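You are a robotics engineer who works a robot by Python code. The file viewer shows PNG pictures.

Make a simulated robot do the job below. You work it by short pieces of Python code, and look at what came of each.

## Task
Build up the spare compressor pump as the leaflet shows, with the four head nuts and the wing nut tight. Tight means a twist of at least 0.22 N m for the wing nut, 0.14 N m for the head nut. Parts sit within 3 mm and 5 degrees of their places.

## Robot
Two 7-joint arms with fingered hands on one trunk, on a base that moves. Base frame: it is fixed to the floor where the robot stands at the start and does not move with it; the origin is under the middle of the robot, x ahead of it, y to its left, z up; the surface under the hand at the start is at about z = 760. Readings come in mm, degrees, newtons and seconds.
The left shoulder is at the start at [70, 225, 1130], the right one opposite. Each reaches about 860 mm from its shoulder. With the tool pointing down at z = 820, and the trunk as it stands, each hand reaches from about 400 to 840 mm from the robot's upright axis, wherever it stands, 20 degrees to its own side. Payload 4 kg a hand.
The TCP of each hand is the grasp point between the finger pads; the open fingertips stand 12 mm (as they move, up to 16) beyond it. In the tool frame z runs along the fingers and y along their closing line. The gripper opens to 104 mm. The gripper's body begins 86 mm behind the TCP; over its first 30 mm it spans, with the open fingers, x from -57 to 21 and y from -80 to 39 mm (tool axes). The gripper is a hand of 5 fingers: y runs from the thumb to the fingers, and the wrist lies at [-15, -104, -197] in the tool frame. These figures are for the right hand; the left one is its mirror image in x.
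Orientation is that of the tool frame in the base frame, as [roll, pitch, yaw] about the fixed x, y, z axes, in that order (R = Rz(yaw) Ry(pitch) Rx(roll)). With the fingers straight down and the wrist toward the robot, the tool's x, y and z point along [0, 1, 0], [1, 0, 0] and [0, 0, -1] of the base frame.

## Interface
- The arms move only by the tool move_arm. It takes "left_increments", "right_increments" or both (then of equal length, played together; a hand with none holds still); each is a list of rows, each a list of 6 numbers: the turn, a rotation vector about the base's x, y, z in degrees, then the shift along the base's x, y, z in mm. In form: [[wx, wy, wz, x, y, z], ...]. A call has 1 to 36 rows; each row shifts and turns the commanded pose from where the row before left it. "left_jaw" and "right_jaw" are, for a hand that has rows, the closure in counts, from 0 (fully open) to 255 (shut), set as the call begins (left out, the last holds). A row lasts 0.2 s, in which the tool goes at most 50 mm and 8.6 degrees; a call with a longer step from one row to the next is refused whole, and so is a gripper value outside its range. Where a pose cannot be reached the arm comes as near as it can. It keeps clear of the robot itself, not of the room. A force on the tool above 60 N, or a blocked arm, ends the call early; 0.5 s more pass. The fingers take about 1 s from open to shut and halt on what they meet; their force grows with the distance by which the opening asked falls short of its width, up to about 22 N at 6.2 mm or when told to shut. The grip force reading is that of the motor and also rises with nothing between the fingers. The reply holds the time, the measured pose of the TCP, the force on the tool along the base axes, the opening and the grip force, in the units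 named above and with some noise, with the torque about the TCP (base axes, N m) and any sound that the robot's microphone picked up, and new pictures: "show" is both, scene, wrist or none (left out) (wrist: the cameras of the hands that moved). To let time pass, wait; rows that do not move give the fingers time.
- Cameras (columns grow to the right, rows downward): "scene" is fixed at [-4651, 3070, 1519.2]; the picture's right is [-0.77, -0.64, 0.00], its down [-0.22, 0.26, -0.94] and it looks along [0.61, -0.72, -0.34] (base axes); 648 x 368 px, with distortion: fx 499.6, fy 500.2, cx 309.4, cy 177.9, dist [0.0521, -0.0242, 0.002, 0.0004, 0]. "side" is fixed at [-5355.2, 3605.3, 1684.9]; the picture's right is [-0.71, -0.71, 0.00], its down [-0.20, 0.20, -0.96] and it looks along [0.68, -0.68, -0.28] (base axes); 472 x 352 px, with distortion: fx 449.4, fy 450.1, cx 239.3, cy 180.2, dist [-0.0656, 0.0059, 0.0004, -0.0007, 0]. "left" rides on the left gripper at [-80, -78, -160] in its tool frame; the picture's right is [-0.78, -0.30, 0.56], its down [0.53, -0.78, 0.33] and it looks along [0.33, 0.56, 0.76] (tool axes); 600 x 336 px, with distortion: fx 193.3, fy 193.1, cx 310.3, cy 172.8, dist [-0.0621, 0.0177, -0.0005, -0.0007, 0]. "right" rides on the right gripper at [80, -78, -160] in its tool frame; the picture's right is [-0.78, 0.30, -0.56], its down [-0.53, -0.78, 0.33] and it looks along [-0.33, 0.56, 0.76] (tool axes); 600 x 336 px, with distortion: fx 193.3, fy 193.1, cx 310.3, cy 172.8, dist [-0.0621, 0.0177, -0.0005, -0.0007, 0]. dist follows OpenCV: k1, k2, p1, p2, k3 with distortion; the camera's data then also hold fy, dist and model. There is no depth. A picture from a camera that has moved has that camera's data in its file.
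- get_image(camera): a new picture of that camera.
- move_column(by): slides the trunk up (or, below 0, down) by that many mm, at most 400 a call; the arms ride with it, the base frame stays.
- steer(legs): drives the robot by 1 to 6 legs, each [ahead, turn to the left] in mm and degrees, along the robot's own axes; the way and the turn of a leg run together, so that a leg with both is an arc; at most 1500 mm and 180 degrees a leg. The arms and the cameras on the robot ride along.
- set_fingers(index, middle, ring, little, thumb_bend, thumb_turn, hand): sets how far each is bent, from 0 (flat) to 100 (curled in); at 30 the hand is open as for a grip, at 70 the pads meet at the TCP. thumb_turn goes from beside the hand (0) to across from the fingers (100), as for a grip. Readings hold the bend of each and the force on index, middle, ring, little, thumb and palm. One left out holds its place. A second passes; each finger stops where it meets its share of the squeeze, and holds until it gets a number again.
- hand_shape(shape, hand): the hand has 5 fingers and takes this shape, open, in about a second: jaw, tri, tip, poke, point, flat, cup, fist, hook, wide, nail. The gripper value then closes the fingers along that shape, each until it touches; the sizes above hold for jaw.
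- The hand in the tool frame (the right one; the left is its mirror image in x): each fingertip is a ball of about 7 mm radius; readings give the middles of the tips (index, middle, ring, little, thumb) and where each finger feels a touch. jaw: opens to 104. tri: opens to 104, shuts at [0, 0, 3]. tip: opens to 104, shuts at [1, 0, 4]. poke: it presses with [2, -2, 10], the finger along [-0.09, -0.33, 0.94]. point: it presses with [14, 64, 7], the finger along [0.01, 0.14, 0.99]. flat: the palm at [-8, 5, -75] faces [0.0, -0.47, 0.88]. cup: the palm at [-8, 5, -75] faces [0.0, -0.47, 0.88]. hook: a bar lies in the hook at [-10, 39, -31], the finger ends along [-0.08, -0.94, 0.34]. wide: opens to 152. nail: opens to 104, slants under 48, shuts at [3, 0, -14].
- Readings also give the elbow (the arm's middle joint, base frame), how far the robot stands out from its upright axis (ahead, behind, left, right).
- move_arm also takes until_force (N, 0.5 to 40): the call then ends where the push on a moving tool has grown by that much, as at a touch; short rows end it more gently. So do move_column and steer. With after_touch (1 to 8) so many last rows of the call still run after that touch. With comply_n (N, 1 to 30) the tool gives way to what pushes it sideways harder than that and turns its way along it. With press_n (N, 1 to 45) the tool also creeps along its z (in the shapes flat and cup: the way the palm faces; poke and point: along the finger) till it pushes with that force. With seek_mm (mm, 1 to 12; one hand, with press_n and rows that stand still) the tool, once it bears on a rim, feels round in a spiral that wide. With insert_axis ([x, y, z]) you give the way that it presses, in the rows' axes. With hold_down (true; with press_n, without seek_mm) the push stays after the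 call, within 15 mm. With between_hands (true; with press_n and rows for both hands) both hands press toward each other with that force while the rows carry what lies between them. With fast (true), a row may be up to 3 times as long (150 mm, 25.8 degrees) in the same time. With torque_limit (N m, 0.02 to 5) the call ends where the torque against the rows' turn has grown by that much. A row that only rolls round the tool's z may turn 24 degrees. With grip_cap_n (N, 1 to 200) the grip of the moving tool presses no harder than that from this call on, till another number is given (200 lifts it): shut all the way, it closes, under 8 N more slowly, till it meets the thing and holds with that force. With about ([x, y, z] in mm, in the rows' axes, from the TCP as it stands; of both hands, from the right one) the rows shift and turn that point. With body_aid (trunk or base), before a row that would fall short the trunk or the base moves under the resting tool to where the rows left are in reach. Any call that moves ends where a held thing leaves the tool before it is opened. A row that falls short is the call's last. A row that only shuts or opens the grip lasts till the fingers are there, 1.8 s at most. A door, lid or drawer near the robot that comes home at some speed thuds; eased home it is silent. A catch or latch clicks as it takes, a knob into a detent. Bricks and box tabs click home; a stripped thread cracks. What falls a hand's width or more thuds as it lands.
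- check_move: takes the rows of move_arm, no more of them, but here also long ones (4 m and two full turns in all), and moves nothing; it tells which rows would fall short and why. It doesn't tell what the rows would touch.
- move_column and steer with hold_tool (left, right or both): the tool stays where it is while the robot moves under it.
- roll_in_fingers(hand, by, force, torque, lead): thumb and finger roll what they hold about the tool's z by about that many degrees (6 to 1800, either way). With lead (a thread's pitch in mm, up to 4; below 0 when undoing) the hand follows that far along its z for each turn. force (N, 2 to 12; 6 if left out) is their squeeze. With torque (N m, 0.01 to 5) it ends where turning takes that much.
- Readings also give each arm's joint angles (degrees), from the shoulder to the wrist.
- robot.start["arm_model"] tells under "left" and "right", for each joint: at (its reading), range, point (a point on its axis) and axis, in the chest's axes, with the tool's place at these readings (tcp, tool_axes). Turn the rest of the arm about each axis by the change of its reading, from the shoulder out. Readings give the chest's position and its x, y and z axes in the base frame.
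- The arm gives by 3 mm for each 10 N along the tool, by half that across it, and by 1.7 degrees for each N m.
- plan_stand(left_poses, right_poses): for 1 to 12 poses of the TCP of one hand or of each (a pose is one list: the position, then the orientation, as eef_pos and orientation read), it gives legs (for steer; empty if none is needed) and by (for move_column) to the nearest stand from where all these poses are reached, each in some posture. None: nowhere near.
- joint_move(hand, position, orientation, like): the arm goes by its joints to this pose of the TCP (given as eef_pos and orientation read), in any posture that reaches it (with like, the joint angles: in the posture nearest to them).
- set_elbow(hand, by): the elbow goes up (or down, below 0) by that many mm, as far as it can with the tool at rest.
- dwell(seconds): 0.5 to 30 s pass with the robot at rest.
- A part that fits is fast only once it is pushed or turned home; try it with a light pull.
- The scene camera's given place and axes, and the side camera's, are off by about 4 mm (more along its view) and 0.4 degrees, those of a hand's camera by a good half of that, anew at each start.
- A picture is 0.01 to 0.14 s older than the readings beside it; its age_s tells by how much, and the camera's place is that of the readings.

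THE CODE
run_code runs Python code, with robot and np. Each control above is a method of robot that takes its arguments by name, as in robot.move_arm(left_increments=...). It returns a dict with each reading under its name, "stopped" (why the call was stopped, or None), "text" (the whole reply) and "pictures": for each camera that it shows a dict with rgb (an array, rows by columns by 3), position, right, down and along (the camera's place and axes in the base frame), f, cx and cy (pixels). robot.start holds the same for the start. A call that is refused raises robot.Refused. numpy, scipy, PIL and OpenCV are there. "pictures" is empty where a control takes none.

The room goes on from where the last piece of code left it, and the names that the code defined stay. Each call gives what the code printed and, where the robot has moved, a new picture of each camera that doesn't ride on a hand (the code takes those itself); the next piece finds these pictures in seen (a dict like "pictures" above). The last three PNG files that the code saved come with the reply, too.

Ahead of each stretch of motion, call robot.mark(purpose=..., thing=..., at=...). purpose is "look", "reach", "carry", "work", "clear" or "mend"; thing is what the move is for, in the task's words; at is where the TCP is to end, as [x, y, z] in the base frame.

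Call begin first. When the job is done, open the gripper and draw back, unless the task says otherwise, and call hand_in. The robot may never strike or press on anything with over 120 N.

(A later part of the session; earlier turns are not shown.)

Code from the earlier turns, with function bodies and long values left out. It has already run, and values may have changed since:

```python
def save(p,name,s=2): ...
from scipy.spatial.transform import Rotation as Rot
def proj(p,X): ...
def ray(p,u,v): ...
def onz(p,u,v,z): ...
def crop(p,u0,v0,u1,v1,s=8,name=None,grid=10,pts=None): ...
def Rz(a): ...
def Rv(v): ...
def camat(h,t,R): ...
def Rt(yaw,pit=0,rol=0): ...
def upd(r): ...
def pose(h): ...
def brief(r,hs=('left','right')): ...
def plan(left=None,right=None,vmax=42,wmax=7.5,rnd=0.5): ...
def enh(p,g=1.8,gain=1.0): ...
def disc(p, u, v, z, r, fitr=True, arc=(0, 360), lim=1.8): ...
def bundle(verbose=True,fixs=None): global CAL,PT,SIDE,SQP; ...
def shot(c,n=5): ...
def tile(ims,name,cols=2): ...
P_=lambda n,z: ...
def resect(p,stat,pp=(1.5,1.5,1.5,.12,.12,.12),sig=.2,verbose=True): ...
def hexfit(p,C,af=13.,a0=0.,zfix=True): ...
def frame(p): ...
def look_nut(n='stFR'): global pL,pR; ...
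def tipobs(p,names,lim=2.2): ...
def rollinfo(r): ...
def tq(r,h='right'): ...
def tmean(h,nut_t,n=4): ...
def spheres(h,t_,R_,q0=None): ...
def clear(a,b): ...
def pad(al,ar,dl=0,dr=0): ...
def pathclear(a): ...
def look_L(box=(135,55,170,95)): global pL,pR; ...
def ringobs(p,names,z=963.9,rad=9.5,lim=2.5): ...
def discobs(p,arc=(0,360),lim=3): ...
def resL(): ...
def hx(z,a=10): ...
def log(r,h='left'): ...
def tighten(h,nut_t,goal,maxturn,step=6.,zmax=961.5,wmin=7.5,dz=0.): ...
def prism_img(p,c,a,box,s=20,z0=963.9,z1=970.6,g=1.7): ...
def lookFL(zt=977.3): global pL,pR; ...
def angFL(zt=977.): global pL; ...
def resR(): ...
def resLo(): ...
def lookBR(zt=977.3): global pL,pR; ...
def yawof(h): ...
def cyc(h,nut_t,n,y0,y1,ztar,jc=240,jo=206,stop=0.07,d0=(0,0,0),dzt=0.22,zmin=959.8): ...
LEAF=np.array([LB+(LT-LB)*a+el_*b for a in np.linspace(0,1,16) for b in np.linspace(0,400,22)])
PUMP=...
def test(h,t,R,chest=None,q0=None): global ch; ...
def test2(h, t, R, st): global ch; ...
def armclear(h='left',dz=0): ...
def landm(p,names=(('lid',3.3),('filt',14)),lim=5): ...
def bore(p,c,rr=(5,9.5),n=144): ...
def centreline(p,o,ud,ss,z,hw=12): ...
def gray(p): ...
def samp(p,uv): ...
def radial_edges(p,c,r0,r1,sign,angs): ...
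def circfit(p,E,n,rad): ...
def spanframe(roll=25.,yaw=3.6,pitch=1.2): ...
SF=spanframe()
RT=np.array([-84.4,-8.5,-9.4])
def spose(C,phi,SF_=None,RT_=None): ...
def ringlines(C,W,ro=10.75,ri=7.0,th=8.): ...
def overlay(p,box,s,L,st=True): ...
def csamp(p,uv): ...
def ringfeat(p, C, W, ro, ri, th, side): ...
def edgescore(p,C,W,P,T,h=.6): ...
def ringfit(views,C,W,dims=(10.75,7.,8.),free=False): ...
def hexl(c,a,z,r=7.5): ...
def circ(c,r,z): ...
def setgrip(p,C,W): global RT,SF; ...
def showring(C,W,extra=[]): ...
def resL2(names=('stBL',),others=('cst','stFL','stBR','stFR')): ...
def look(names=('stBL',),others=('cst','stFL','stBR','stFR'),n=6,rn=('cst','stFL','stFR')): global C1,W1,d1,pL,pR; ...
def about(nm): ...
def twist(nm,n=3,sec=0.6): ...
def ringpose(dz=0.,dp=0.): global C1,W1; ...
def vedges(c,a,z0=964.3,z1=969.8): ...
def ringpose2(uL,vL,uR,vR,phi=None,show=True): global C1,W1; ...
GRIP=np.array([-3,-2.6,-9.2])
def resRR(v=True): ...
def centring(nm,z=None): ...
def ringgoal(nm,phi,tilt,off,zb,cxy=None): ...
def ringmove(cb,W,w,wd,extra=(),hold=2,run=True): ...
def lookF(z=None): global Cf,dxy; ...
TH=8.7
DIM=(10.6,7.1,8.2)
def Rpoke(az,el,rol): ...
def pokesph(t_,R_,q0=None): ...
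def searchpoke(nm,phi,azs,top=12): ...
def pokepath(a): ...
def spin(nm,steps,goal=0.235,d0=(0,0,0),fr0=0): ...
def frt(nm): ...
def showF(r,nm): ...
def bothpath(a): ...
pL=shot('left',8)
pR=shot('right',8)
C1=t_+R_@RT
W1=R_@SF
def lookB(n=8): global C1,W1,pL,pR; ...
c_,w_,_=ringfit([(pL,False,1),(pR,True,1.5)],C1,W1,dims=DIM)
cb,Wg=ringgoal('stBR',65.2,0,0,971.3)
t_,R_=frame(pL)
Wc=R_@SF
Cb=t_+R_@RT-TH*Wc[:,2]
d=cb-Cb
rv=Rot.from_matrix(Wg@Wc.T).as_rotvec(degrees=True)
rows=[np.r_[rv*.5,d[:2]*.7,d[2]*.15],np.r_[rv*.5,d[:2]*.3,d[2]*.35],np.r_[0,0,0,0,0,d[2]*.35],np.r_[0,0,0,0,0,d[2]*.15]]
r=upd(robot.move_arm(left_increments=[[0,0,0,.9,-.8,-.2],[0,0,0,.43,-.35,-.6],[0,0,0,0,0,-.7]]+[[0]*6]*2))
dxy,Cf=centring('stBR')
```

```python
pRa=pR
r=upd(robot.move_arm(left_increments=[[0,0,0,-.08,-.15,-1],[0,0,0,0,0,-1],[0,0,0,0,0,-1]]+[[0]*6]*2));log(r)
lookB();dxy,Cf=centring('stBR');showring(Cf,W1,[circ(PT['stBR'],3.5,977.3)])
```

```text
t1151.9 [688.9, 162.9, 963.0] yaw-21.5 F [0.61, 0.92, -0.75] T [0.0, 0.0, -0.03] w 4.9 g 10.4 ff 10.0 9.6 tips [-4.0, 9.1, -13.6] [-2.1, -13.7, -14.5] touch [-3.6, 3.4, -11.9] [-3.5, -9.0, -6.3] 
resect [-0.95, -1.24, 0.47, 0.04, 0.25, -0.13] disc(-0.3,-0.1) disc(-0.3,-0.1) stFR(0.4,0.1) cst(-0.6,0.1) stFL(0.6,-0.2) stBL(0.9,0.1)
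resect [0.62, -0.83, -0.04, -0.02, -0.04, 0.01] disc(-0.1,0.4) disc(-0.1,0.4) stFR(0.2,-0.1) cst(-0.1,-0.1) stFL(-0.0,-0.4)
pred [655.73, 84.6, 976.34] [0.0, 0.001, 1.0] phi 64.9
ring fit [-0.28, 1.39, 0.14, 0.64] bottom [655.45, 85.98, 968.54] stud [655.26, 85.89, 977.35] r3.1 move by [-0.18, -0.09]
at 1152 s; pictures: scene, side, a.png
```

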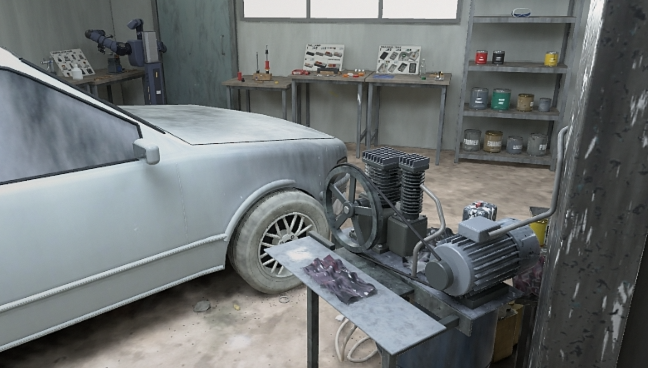

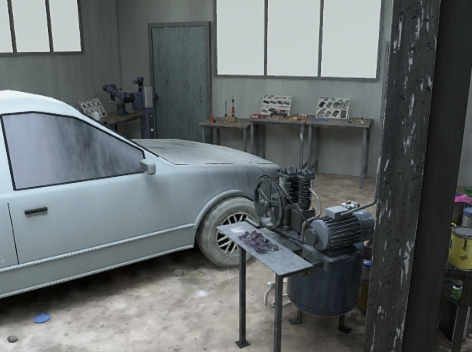

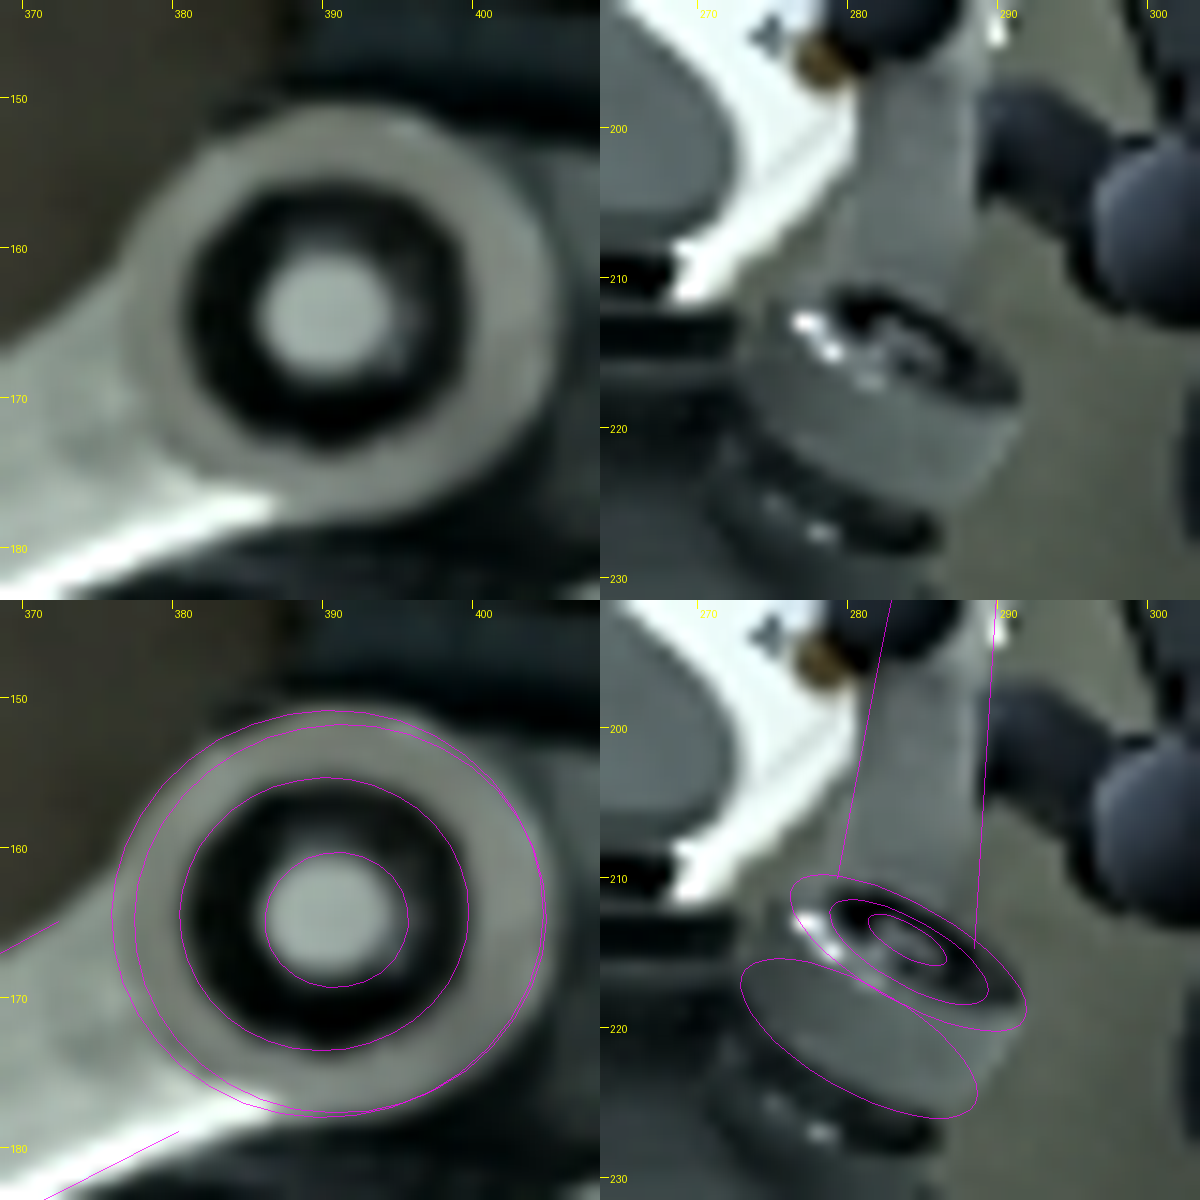

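```python
s=pokesph(*pose('right'))
print([(ph,round(clear(s,spheres('left',*spose(np.r_[PT['stBR'][:2],974],ph))))) for ph in range(65,-61,-15)])
robot.mark(purpose="work",thing="back-right head nut",at=[715,144,961])
ur,tn=frt('stBR')
r=upd(robot.move_arm(left_increments=[np.r_[0,0,0,ur*.35+[0,0,-.5]].round(3).tolist(),[0,0,0,0,0,-1.2]]))
pL=shot('left',4);resect(pL,discobs(pL,lim=6)*2,verbose=False);resect(pL,discobs(pL)*2+tipobs(pL,['stFR','cst','stFL','stBR'],lim=3))
r=spin('stBR',[8,8],goal=.19)
pR=shot('right',6);pL=shot('left',6);tile([overlay(pL,(368,143,412,187),13,[]),overlay(pR,(260,190,305,235),13,[])],'a.png')
```

```text
[(65, 49), (50, 51), (35, 53), (20, 46), (5, 29), (-10, 10), (-25, -11), (-40, -33), (-55, -55)]
resect [-0.72, 0.96, 0.76, 0.03, 0.02, -0.09] disc(-0.6,-0.2) disc(-0.6,-0.2) stFR(0.1,0.0) cst(0.0,0.2) stFL(0.6,-0.1) stBR(0.2,0.2)
yaw -29.3 [699.9, 157.2, 960.9] fr 0.6 fz -0.5 lever twist 0.191 Tz -0.01 ff 9.5 10.8 w 4.9 
yaw -37.3 [708.4, 152.0, 961.7] fr 0.2 fz 0.1 lever twist 0.218 Tz 0.04 ff 9.5 11.1 w 4.9
at 1156 s; pictures: scene, side, a.png
```

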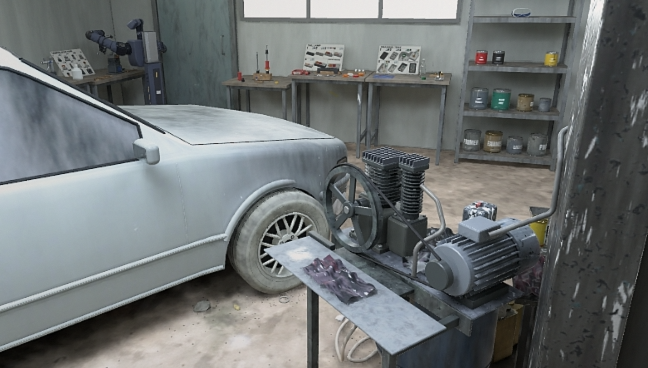

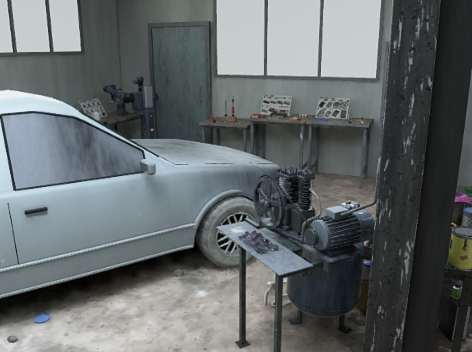

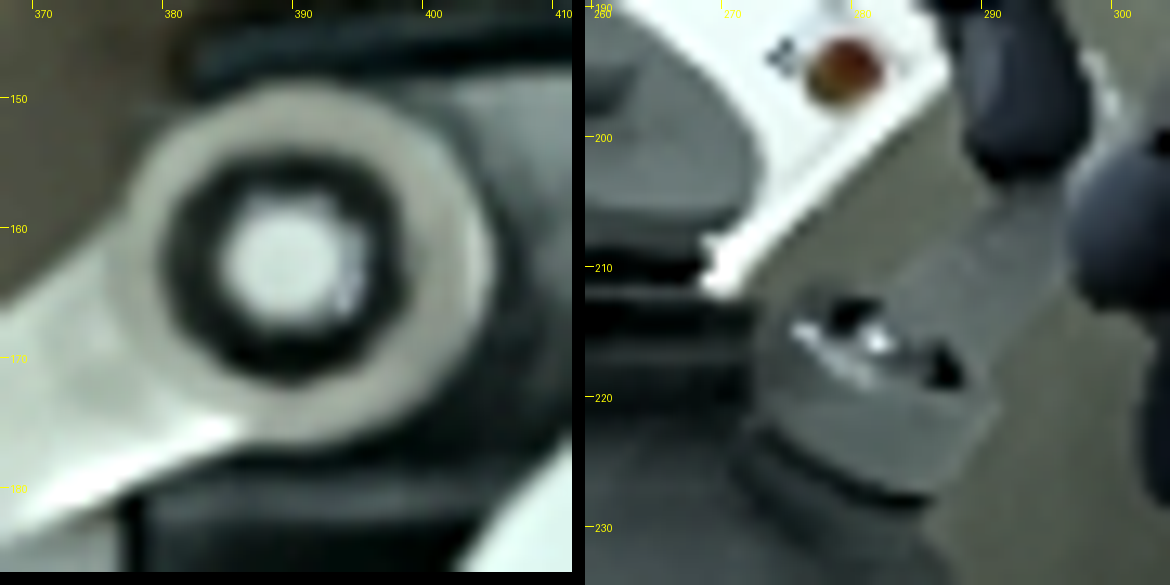

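```python
resect(pL,discobs(pL,lim=6)*2,verbose=False);resect(pL,discobs(pL)*2+tipobs(pL,['stFR','cst','stFL','stBR'],lim=3))
tw=twist('stBR',2)
if tw>0.205:
    robot.mark(purpose="clear",thing="ring spanner off back-right head nut",at=[705,155,985])
    ab=about('stBR');ur,tn=frt('stBR')
    r=upd(robot.move_arm(left_increments=[np.r_[0,0,2,-ur*.1+[0,0,.4]].round(3).tolist()]*2+[[0]*6]*4,about=ab));fr,ft,fz=showF(r,'stBR')
```

```text
resect [-0.55, -1.99, 0.06, -0.07, 0.13, -0.01] disc(-0.6,0.2) disc(-0.6,0.2) stFR(0.2,-0.1) cst(-0.1,-0.2) stFL(0.2,-0.1) stBR(0.5,0.2)
F [[-2.21, 2.05, -0.12], [-2.15, 1.78, -0.34]] Tz [0.03, 0.03] dF [1.6, 1.7] twist 0.275 w 4.9 [-3.6, 3.8, -11.6] [0.3, -8.1, -7.0]
[705.5, 154.1, 961.9] yaw -33.6 fr 0.44 ft 0.15 fz -0.84 Tz 0.02 ff 9.7 9.4 w 4.9 [-3.3, 4.2, -12.8] [-2.0, -9.0, -7.8]
at 1158 s; pictures: scene, side
```

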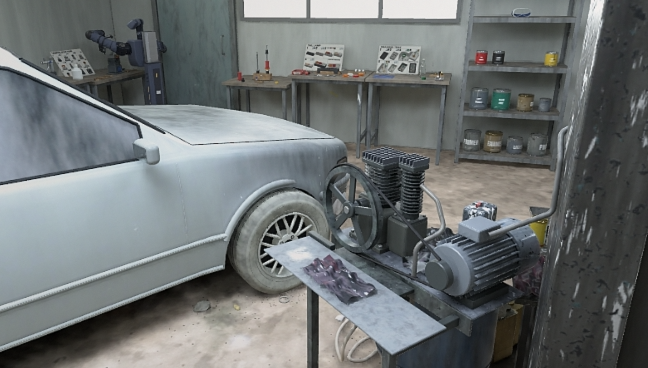

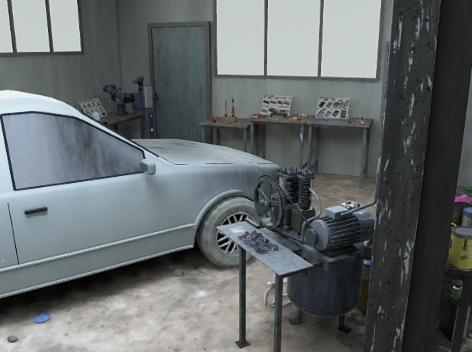

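```python
ur,tn=frt('stBR');ax=-np.cross(ur,[0,0,1]);g=(pose('left')[1]@GRIP).round(2).tolist()
rows=[]
for k in range(8):
    dr=[.3,0,-.3,0,.3,0,-.2,0][k];dy=[0,.3,0,-.6,0,.5,0,-.2][k]
    rows.append(np.r_[ax*.35+[0,0,dy],ur*dr+[0,0,.3 if k<2 else .8]].round(3).tolist())
r=upd(robot.move_arm(left_increments=rows+[[0]*6]*3,about=g));fr,ft,fz=showF(r,'stBR')
lookB();showring(C1,W1,[circ(PT['stBR'],3.5,977.3)])
print('FR angle',hexfit(pL,np.r_[PT['stFR'][:2],970.3],a0=1))
print([ (ph,test2('left',*spose(np.r_[PT['stFR'][:2],975],ph),(160,-1,0,1043))[0]) for ph in (2,-28,-45,-58)])
searchpoke('stFR',-28.5,range(-200,-89,15),top=6)
```

```text
[704.6, 153.1, 967.3] yaw -33.6 fr 0.24 ft 0.37 fz -0.66 Tz -0.01 ff 9.5 9.5 w 4.9 [-2.5, 3.2, -12.0] [-3.8, -10.0, -6.8] 
resect [-0.15, -0.66, -0.11, -0.13, 0.2, -0.02] disc(-0.5,0.1) disc(-0.5,0.1) stFR(0.4,0.1) cst(-0.2,-0.3) stFL(0.3,-0.1) stBL(0.6,0.1)
resect [-0.47, 0.39, 0.38, -0.08, -0.02, 0.05] disc(-0.1,0.5) disc(-0.1,0.5) stFR(0.0,-0.3) cst(0.0,-0.0) stFL(0.0,-0.3)
pred [655.41, 84.52, 983.32] [0.028, 0.033, 0.999] phi 52.9
FR angle [ 0.   0.   6.2 13.6]
[(2, 'm33 leaf251 pump1'), (-28, 'm30 leaf263 pump21'), (-45, 'm28 leaf269 pump32'), (-58, 'm27 leaf274 pump39')]
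left margin 30 [669.  20. 965.]
(np.float64(27.546190654104194), -140, 35, 60, 28, 17, 13, 87, [430.0, 88.0, 1051.0])
(np.float64(24.15094008529095), -185, 55, 0, 28, 15, 13, 76, [434.0, 130.0, 1018.0])
(np.float64(23.606605829813503), -140, 45, 60, 24, 19, 12, 86, [440.0, 96.0, 1070.0])
(np.float64(23.2055318518008), -155, 35, 30, 27, 15, 13, 74, [419.0, 94.0, 993.0])
(np.float64(22.329858043588416), -155, 45, 30, 22, 16, 10, 73, [423.0, 96.0, 1020.0])
(np.float64(22.16351484103197), -170, 45, 30, 36, 14, 13, 87, [441.0, 143.0, 1020.0])
at 1161 s; pictures: scene, side, a.png
```

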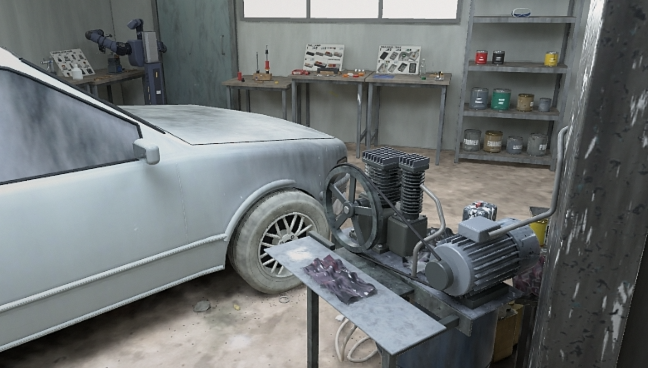

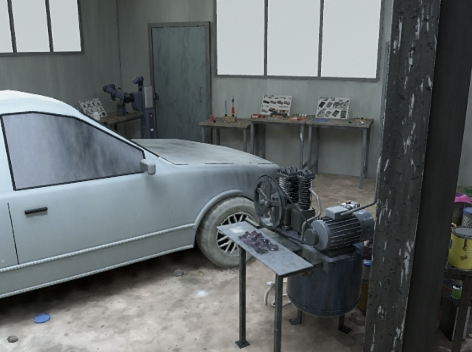

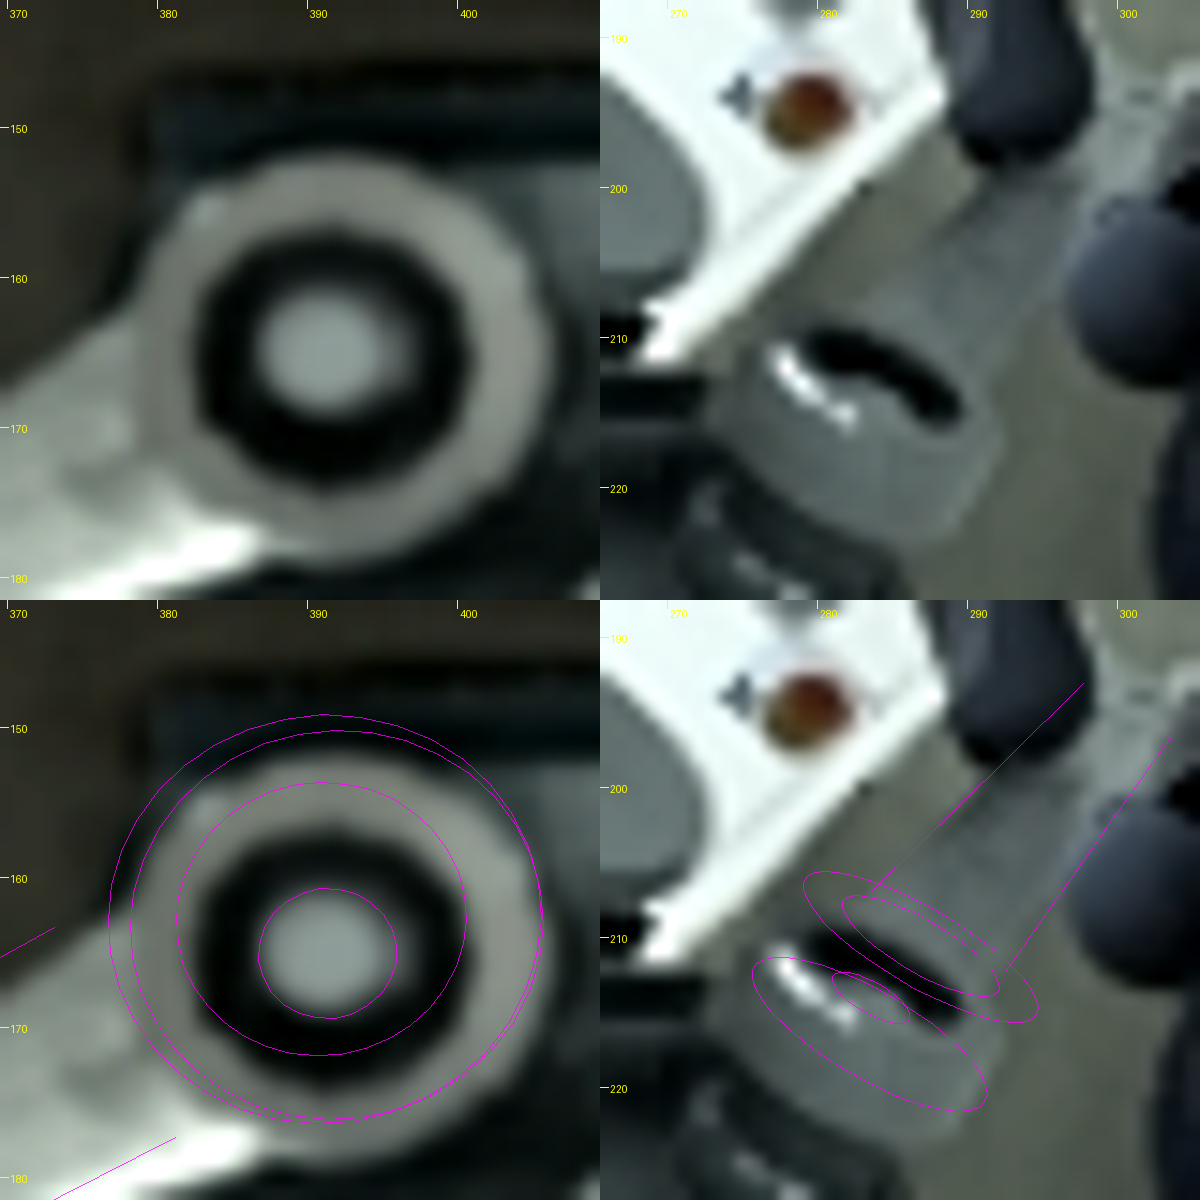

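```python
ringpose2(391.6,165.4,283.4,213.2,show=False);setgrip(pL,C1,W1)
t_,R_=frame(pL);off=np.clip(pose('left')[0]-t_,-1.2,1.2)
# final pose: handle level, hand rolled only 6 deg
def splace(C,phi,roll):
    R=Rz(phi)@Rv([roll,0,0])@SF.T;return np.array(C,float)-R@RT,R
for rl in (-15,15): print(rl,splace([810,112,790],24.9,rl)[1][:,2].round(2))
WPl=[(pose('left')[0]+[0,0,17],pose('left')[1]),spose([680,92,1003],50),spose([760,108,975],33),splace([800,110,860],26,-6),splace([809,112,790],24.9,-15)]
for w in WPl: print(w[0].round(),test2('left',*w,(160,-1,0,1043))[0])
Rf=Rt(60);t0,R0=pose('right')
WPr=[(t0+[0,-50,8],R0),(np.array([700,-70,1000.]),Rt(65,-10,0)),(np.array([780,-35,920.]),Rf),(np.array([795,-8,858.]),Rf)]
a=plan(left=WPl,right=WPr,vmax=26,wmax=5.5,rnd=.5)
print(bothpath(a));print(robot.check_move(**a)['text'][:100])
```

```text
tri [654.1  86.1 978.1] [[0.1, 0.1], [0.1, 0.1]] len 81.0
from grip: n [-0.01, -0.016, 1.0] phi 51.7
RT [-83.4, -10.4, -10.6] n [0.004, -0.367, -0.93] u [0.996, 0.079, -0.027]
-15 [-0.1  0.1 -1. ]
15 [-0.3  0.5 -0.8]
[705. 153. 984.] m31 leaf164 pump40
[733. 157. 990.] m30 leaf154 pump65
[830. 155. 962.] m27 leaf138 pump135
[875. 146. 847.] m20 leaf96 pump60
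[886. 145. 777.] m21 leaf52 pump58
[(68, 55, 46, [654, 87, 983]), (84, 68, 55, [658, 87, 991]), (104, 83, 67, [668, 90, 999]), (112, 91, 78, [681, 92, 1000]), (114, 95, 89, [694, 95, 998]), (115, 99, 99, [707, 97, 993]), (117, 103, 110, [720, 100, 989]), (119, 107, 123, [733, 102, 984]), (122, 111, 135, [746, 105, 979]), (124, 116, 145, [757, 107, 972]), (124, 119, 138, [765, 108, 960]), (123, 121, 128, [770, 108, 945]), (123, 122, 117, [775, 109, 930]), (124, 124, 105, [781, 109, 915]), (122, 122, 94, [786, 109, 900]), (118, 118, 83, [791, 110, 885]), (115, 118, 71, [796, 110, 870]), (113, 122, 61, [800, 110, 854]), (114, 128, 55, [803, 111, 838]), (112, 129, 51, [805, 111, 822]), (109, 111, 48, [807, 112, 806]), (108, 100, 46, [808, 112, 795]), (107, 95, 45, [809, 112, 790])]
every row is in reach
left fingertips at the last pose, as now bent (base frame): [[887.0, 135.0, 79
at 1161 s; pictures: scene, side
```

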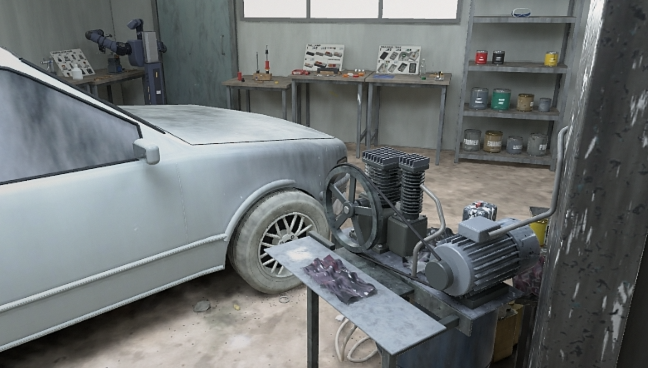

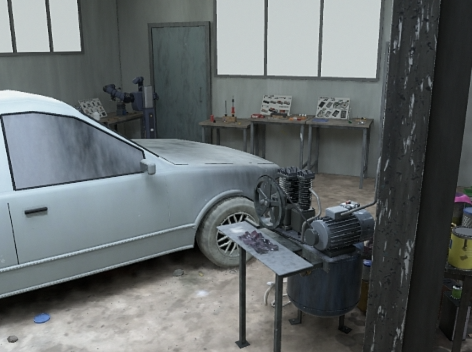

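```python
ab=about('stBR')
r=upd(robot.move_arm(left_increments=[[0,0,-.4,0,0,1.5],[0,0,0,0,0,3],[0,0,0,0,0,5],[0,0,0,0,0,6]],about=ab));log(r)
pL=shot('left',3);pR=shot('right',3);resect(pL,discobs(pL,lim=6)*2,verbose=False);resect(pR,discobs(pR,lim=5)*2,verbose=False)
t_,R_=frame(pL);C1=t_+R_@RT;W1=R_@SF;print(C1);showring(C1,W1,[circ(PT['stBR'],3.5,977.3)])
```

```text
t1161.8 [704.8, 151.9, 984.2] yaw-34.0 F [0.2, 0.1, -0.3] T [0.0, 0.04, 0.01] w 4.9 g 9.6 ff 9.7 9.4 tips [-3.7, 7.7, -13.8] [-1.7, -13.2, -13.9] touch [-2.2, 4.0, -12.2] [-2.6, -9.5, -7.1] 
[654.   85.7 993.5]
at 1162 s; pictures: scene, side, a.png
```

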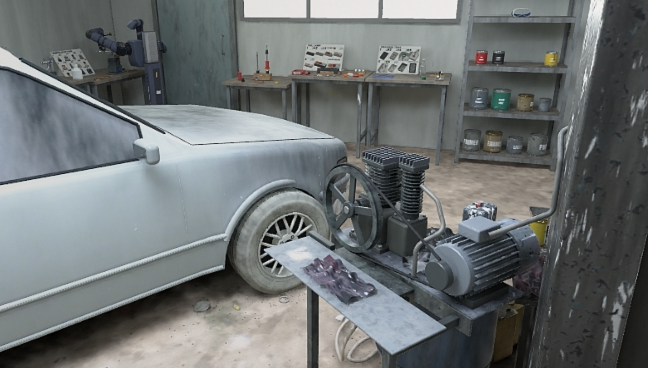

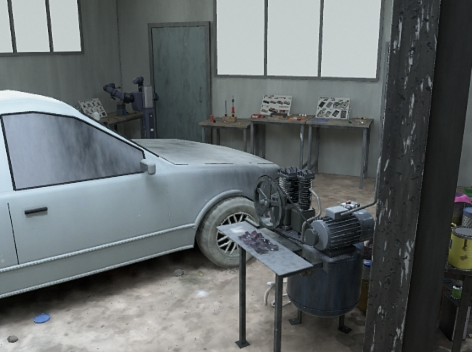

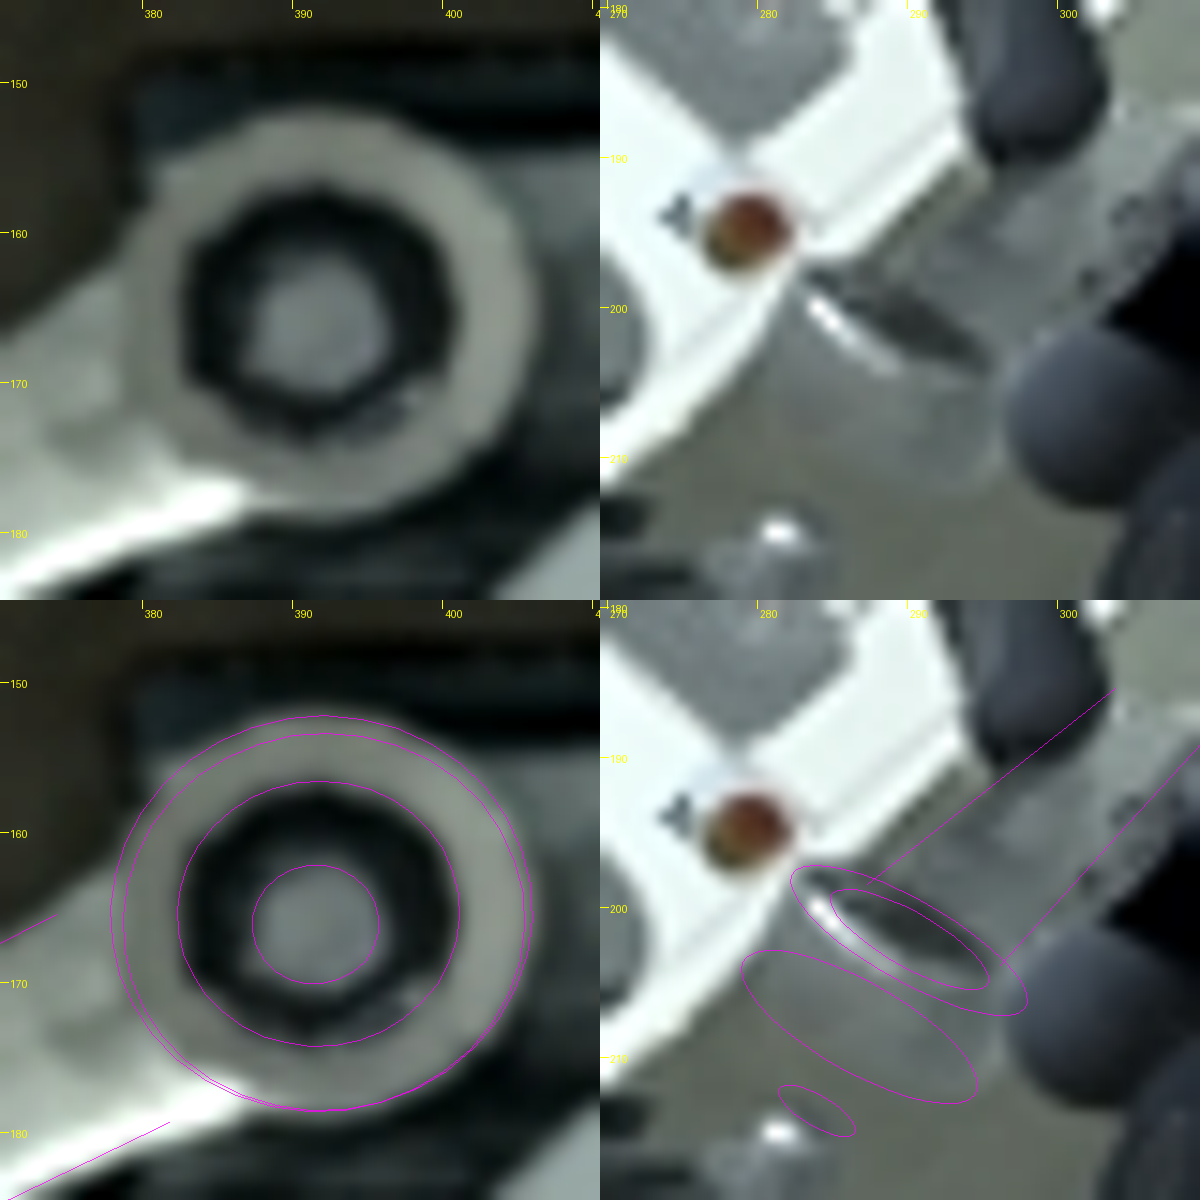

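```python
WPl=[spose([690,94,1002],48),spose([760,108,975],33),splace([800,110,860],26,-7),splace([809,113,786],24.9,-17)]
t0,R0=pose('right')
WPr=[(t0+[2,-45,8],R0),(np.array([700,-70,1000.]),Rt(65,-10,0)),(np.array([780,-35,920.]),Rf),(np.array([795,-8,858.]),Rf)]
a=plan(left=WPl,right=WPr,vmax=28,wmax=6,rnd=.5);bp=bothpath(a);print(min(x[0] for x in bp),min(x[1] for x in bp),min(x[2] for x in bp))
if min(x[0] for x in bp)>40 and 'every row' in robot.check_move(**a)['text']:
    robot.mark(purpose="carry",thing="ring spanner back to its place",at=WPl[-1][0].round().tolist())
    r=upd(robot.move_arm(**a));log(r);brief(r,['right']);print(armclear('left')[0])
    pL=shot('left',5);pR=shot('right',6);save(pL,'a.png');save(pR,'b.png')
```

```text
77 56 51
t1166.4 [886.0, 145.4, 770.2] yaw-60.3 F [1.2, -0.5, -0.2] T [-0.02, 0.0, -0.02] w 5.0 g 10.6 ff 9.5 9.4 tips [-3.7, 7.7, -13.8] [-2.9, -13.3, -14.0] touch [-2.7, 3.4, -11.4] [-2.6, -9.7, -7.1] 
t 1166.4 stopped None
  right [795.0, -6.5, 856.7] [-179.8, 0.0, 150.3] F [-0.3, 0.0, 0.1] T [-0.02, -0.02, -0.01] w 0.3 g 0.1 ff [0.0, 0.0, 0.0, 0.0, 0.0, 0.0]
wrist [860. 233. 974.] elbow [ 553.  278. 1013.] axis-leaflet 89 axis-pump 117
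at 1166 s; pictures: scene, side, a.png, b.png
```

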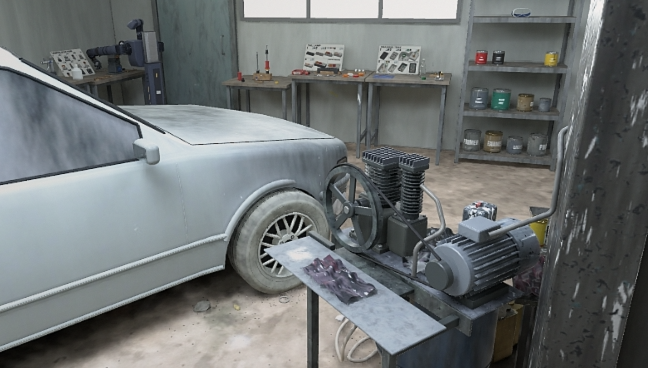

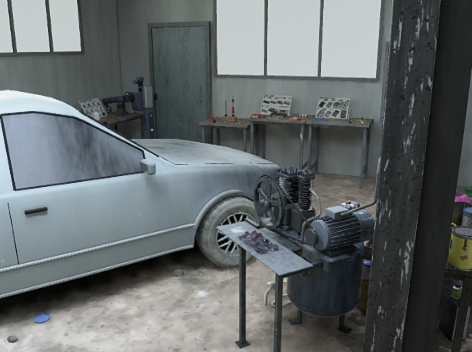

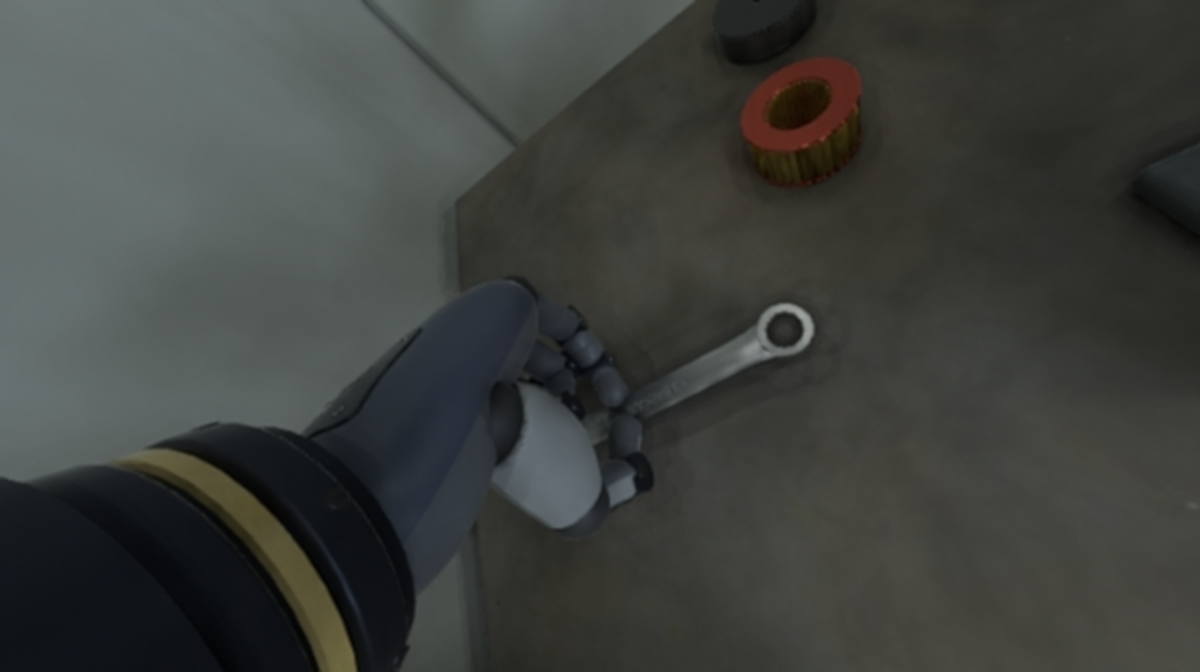

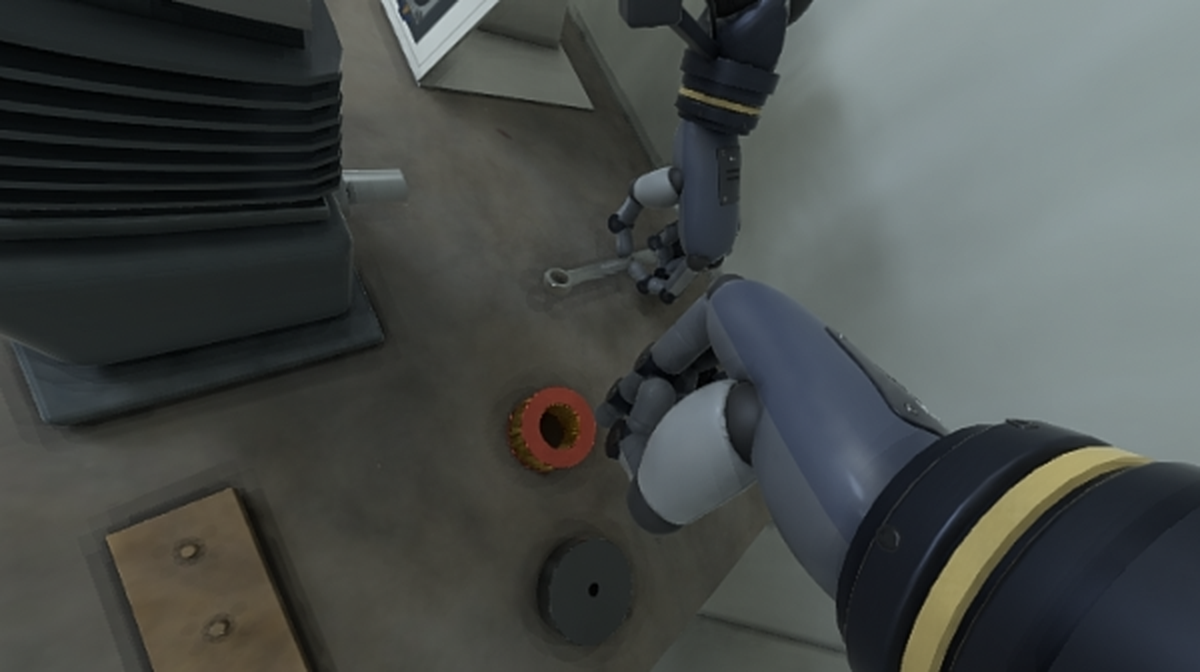

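```python
r=upd(robot.move_arm(left_increments=[[0,0,0,0,0,-5],[0,0,0,0,0,-4],[0,0,0,0,0,-2.5],[0,0,0,0,0,-2],[0,0,0,0,0,-1.5],[0,0,0,0,0,-1]],until_force=2));log(r)
if r['left_eef_pos'][2]<760:
    robot.mark(purpose="clear",thing="ring spanner",at=[880,145,800])
    r=upd(robot.move_arm(left_increments=[[0]*6,[0]*6,[0,0,0,0,0,3],[0,0,0,0,0,8],[0,0,0,-2,0,14]],left_jaw=190));log(r)
pL=shot('left',5);pR=shot('right',6);crop(enh(pL,1.3),250,110,450,270,5,'a.png');crop(enh(pR,1.3),240,90,380,240,6,'b.png')
```

```text
t1168.2 [886.3, 146.2, 756.9] yaw-60.4 F [-0.4, 0.5, 0.0] T [0.01, 0.0, 0.06] w 5.3 g 10.1 ff 9.2 9.0 tips [-3.7, 9.4, -12.7] [-3.0, -13.2, -15.0] touch [-3.7, 4.9, -12.3] [-0.5, -8.4, -6.7] stopped in row 6 (left hand): the force on the tool changed by as much as was asked; the commanded pose now lies on the row's line, as far along as the tool got
t1170.6 [884.8, 146.7, 782.4] yaw-60.3 F [0.2, -0.2, -0.4] T [0.05, -0.03, -0.03] w 26.4 g 0.1 ff 0.0 0.0 tips [-1.5, 20.7, -13.0] [-2.5, -22.2, -14.5] touch None None
at 1171 s; pictures: scene, side, a.png, b.png
```

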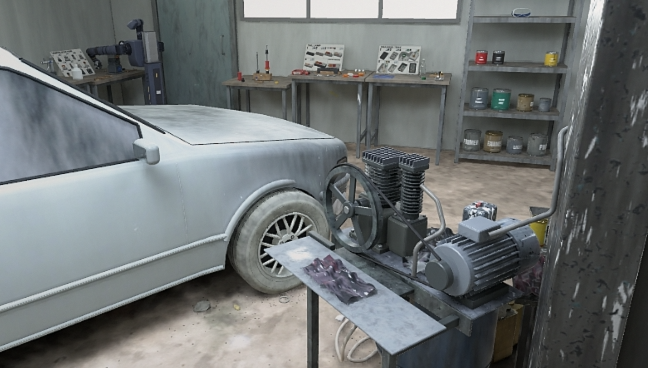

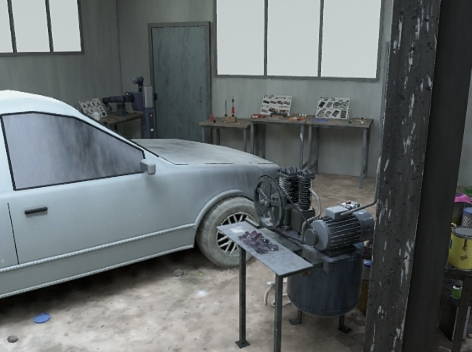

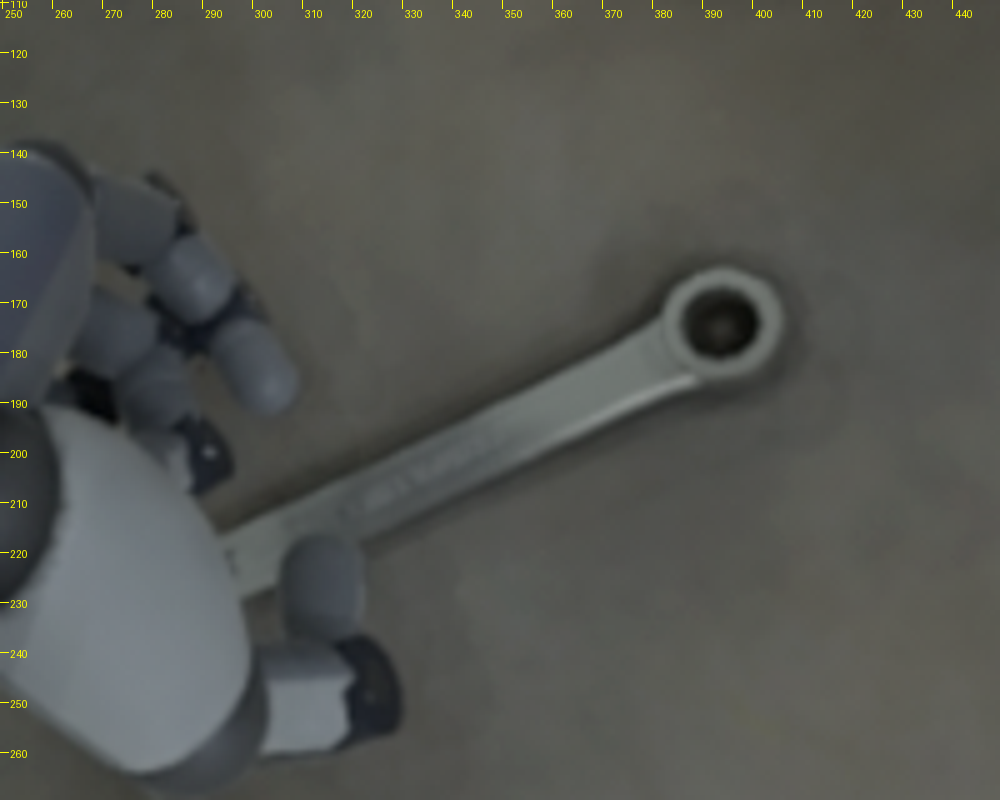

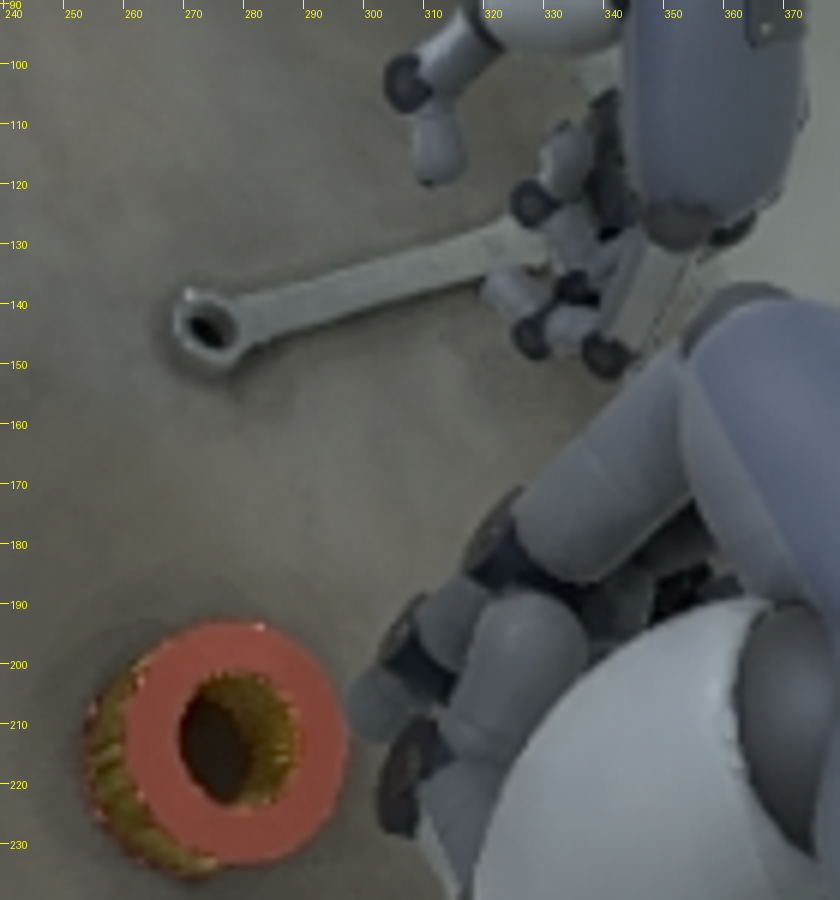

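```python
pL=shot('left',8);pR=shot('right',8)
print('ring now',onz(pL,393.8,174,769.8).round(1),onz(pR,273.8,143.2,769.8).round(1))
resect(pR,landm(pR))
for nm,z,rs in (('filt',788.1,(14,26.5)),('lid',779.8,(3.3,30))):
    for rad in rs:
        q=proj(pR,PT[nm]);a_,b_,rr=disc(pR,q[0],q[1],z,rad,fitr=True,lim=3);print(nm,onz(pR,a_,b_,z).round(2),round(rr,2))
tile([overlay(pR,(245,180,325,260),8,[circ(PT['filt'],26.5,788.1),circ(PT['filt'],14,788.1),circ(PT['filt'],26.5,762)]),overlay(pR,(255,255,335,335),8,[circ(PT['lid'],30,779.8),circ(PT['lid'],3.3,779.8),circ(PT['lid'],30,762)])],'a.png')
TG=np.array([612,103,1015.]);out=[]
SW=np.array([np.r_[TG[:2]+r_*np.array([np.cos(a),np.sin(a)]),z] for a in np.arange(0,6.3,.3) for r_,z in ((45,1030),(55,1080),(75,1130),(112,1180),(110,1220))])
for yaw in range(-90,61,15):
  for pit in (-20,0,20,40):
    for rol in (-60,-45,-30,-15,0,15,30,45,60):
      R=Rt(yaw,pit,rol)
      for uv in ((440,130),(480,170),(440,210),(400,90),(500,110)):
        c=camat('left',np.zeros(3),R);d=ray(c,*uv);el=np.degrees(np.arcsin(-d[2]))
        if not 15<el<42: continue
        t=TG-185*d-c['position'];az=np.degrees(np.arctan2(-d[1],-d[0]))
        if not 60<az<150: continue
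        s=spheres('left',t,R);dsw=clear(s,(SW,np.full(len(SW),35.)));dl=clear(s,(LEAF,np.zeros(len(LEAF))));dp=clear(s,PUMP)
        ang=np.degrees(Rot.from_matrix(R@pose('left')[1].T).magnitude())
        out.append((round(min(dsw,dl/2,dp,s[2]*2)-ang*.1,1),yaw,pit,rol,uv,round(az),round(el),round(dsw),round(dl),round(dp),round(s[2]),round(ang),t.round().tolist()))
out.sort(reverse=True)
for o in out[:10]: print(o)
```

```text
ring now [808.8 110.9 769.8] [807.8 111.2 769.8]
resect [-0.21, -0.16, 0.65, 0.0, 0.01, 0.09] lid(-0.2,0.0) filt(0.2,-0.0)
filt [798.5  -1.  788.1] 13.94
filt [799.5  -0.7 788.1] 26.34
lid [ 816.3 -102.4  779.8] 3.59
lid [ 815.9 -101.9  779.8] 29.97
(np.float64(41.3), -30, 40, -15, (500, 110), 108, 17, 55, 93, 86, 31, 52, [726.0, 215.0, 985.0])
(np.float64(36.8), -45, 40, -15, (500, 110), 93, 17, 55, 83, 86, 46, 47, [751.0, 181.0, 985.0])
(np.float64(33.4), -15, 20, -30, (500, 110), 107, 20, 48, 78, 66, 27, 55, [688.0, 223.0, 937.0])
(np.float64(33.4), -15, 20, -45, (480, 170), 98, 21, 46, 79, 44, 34, 62, [701.0, 184.0, 947.0])
(np.float64(32.6), -45, 40, -30, (480, 170), 85, 22, 38, 84, 66, 49, 52, [743.0, 142.0, 996.0])
(np.float64(32.4), -60, 40, 0, (500, 110), 91, 24, 37, 104, 96, 49, 44, [760.0, 170.0, 1017.0])
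(np.float64(32.3), -75, 40, 0, (500, 110), 76, 24, 37, 81, 96, 47, 46, [772.0, 129.0, 1017.0])
(np.float64(32.2), -45, 40, 0, (500, 110), 106, 24, 37, 115, 96, 34, 47, [737.0, 206.0, 1017.0])
(np.float64(32.1), -30, 40, -30, (480, 170), 100, 22, 38, 102, 65, 38, 55, [728.0, 174.0, 996.0])
(np.float64(31.8), -30, 40, 0, (500, 110), 121, 24, 37, 130, 96, 20, 54, [706.0, 235.0, 1017.0])
at 1171 s; pictures: a.png
```

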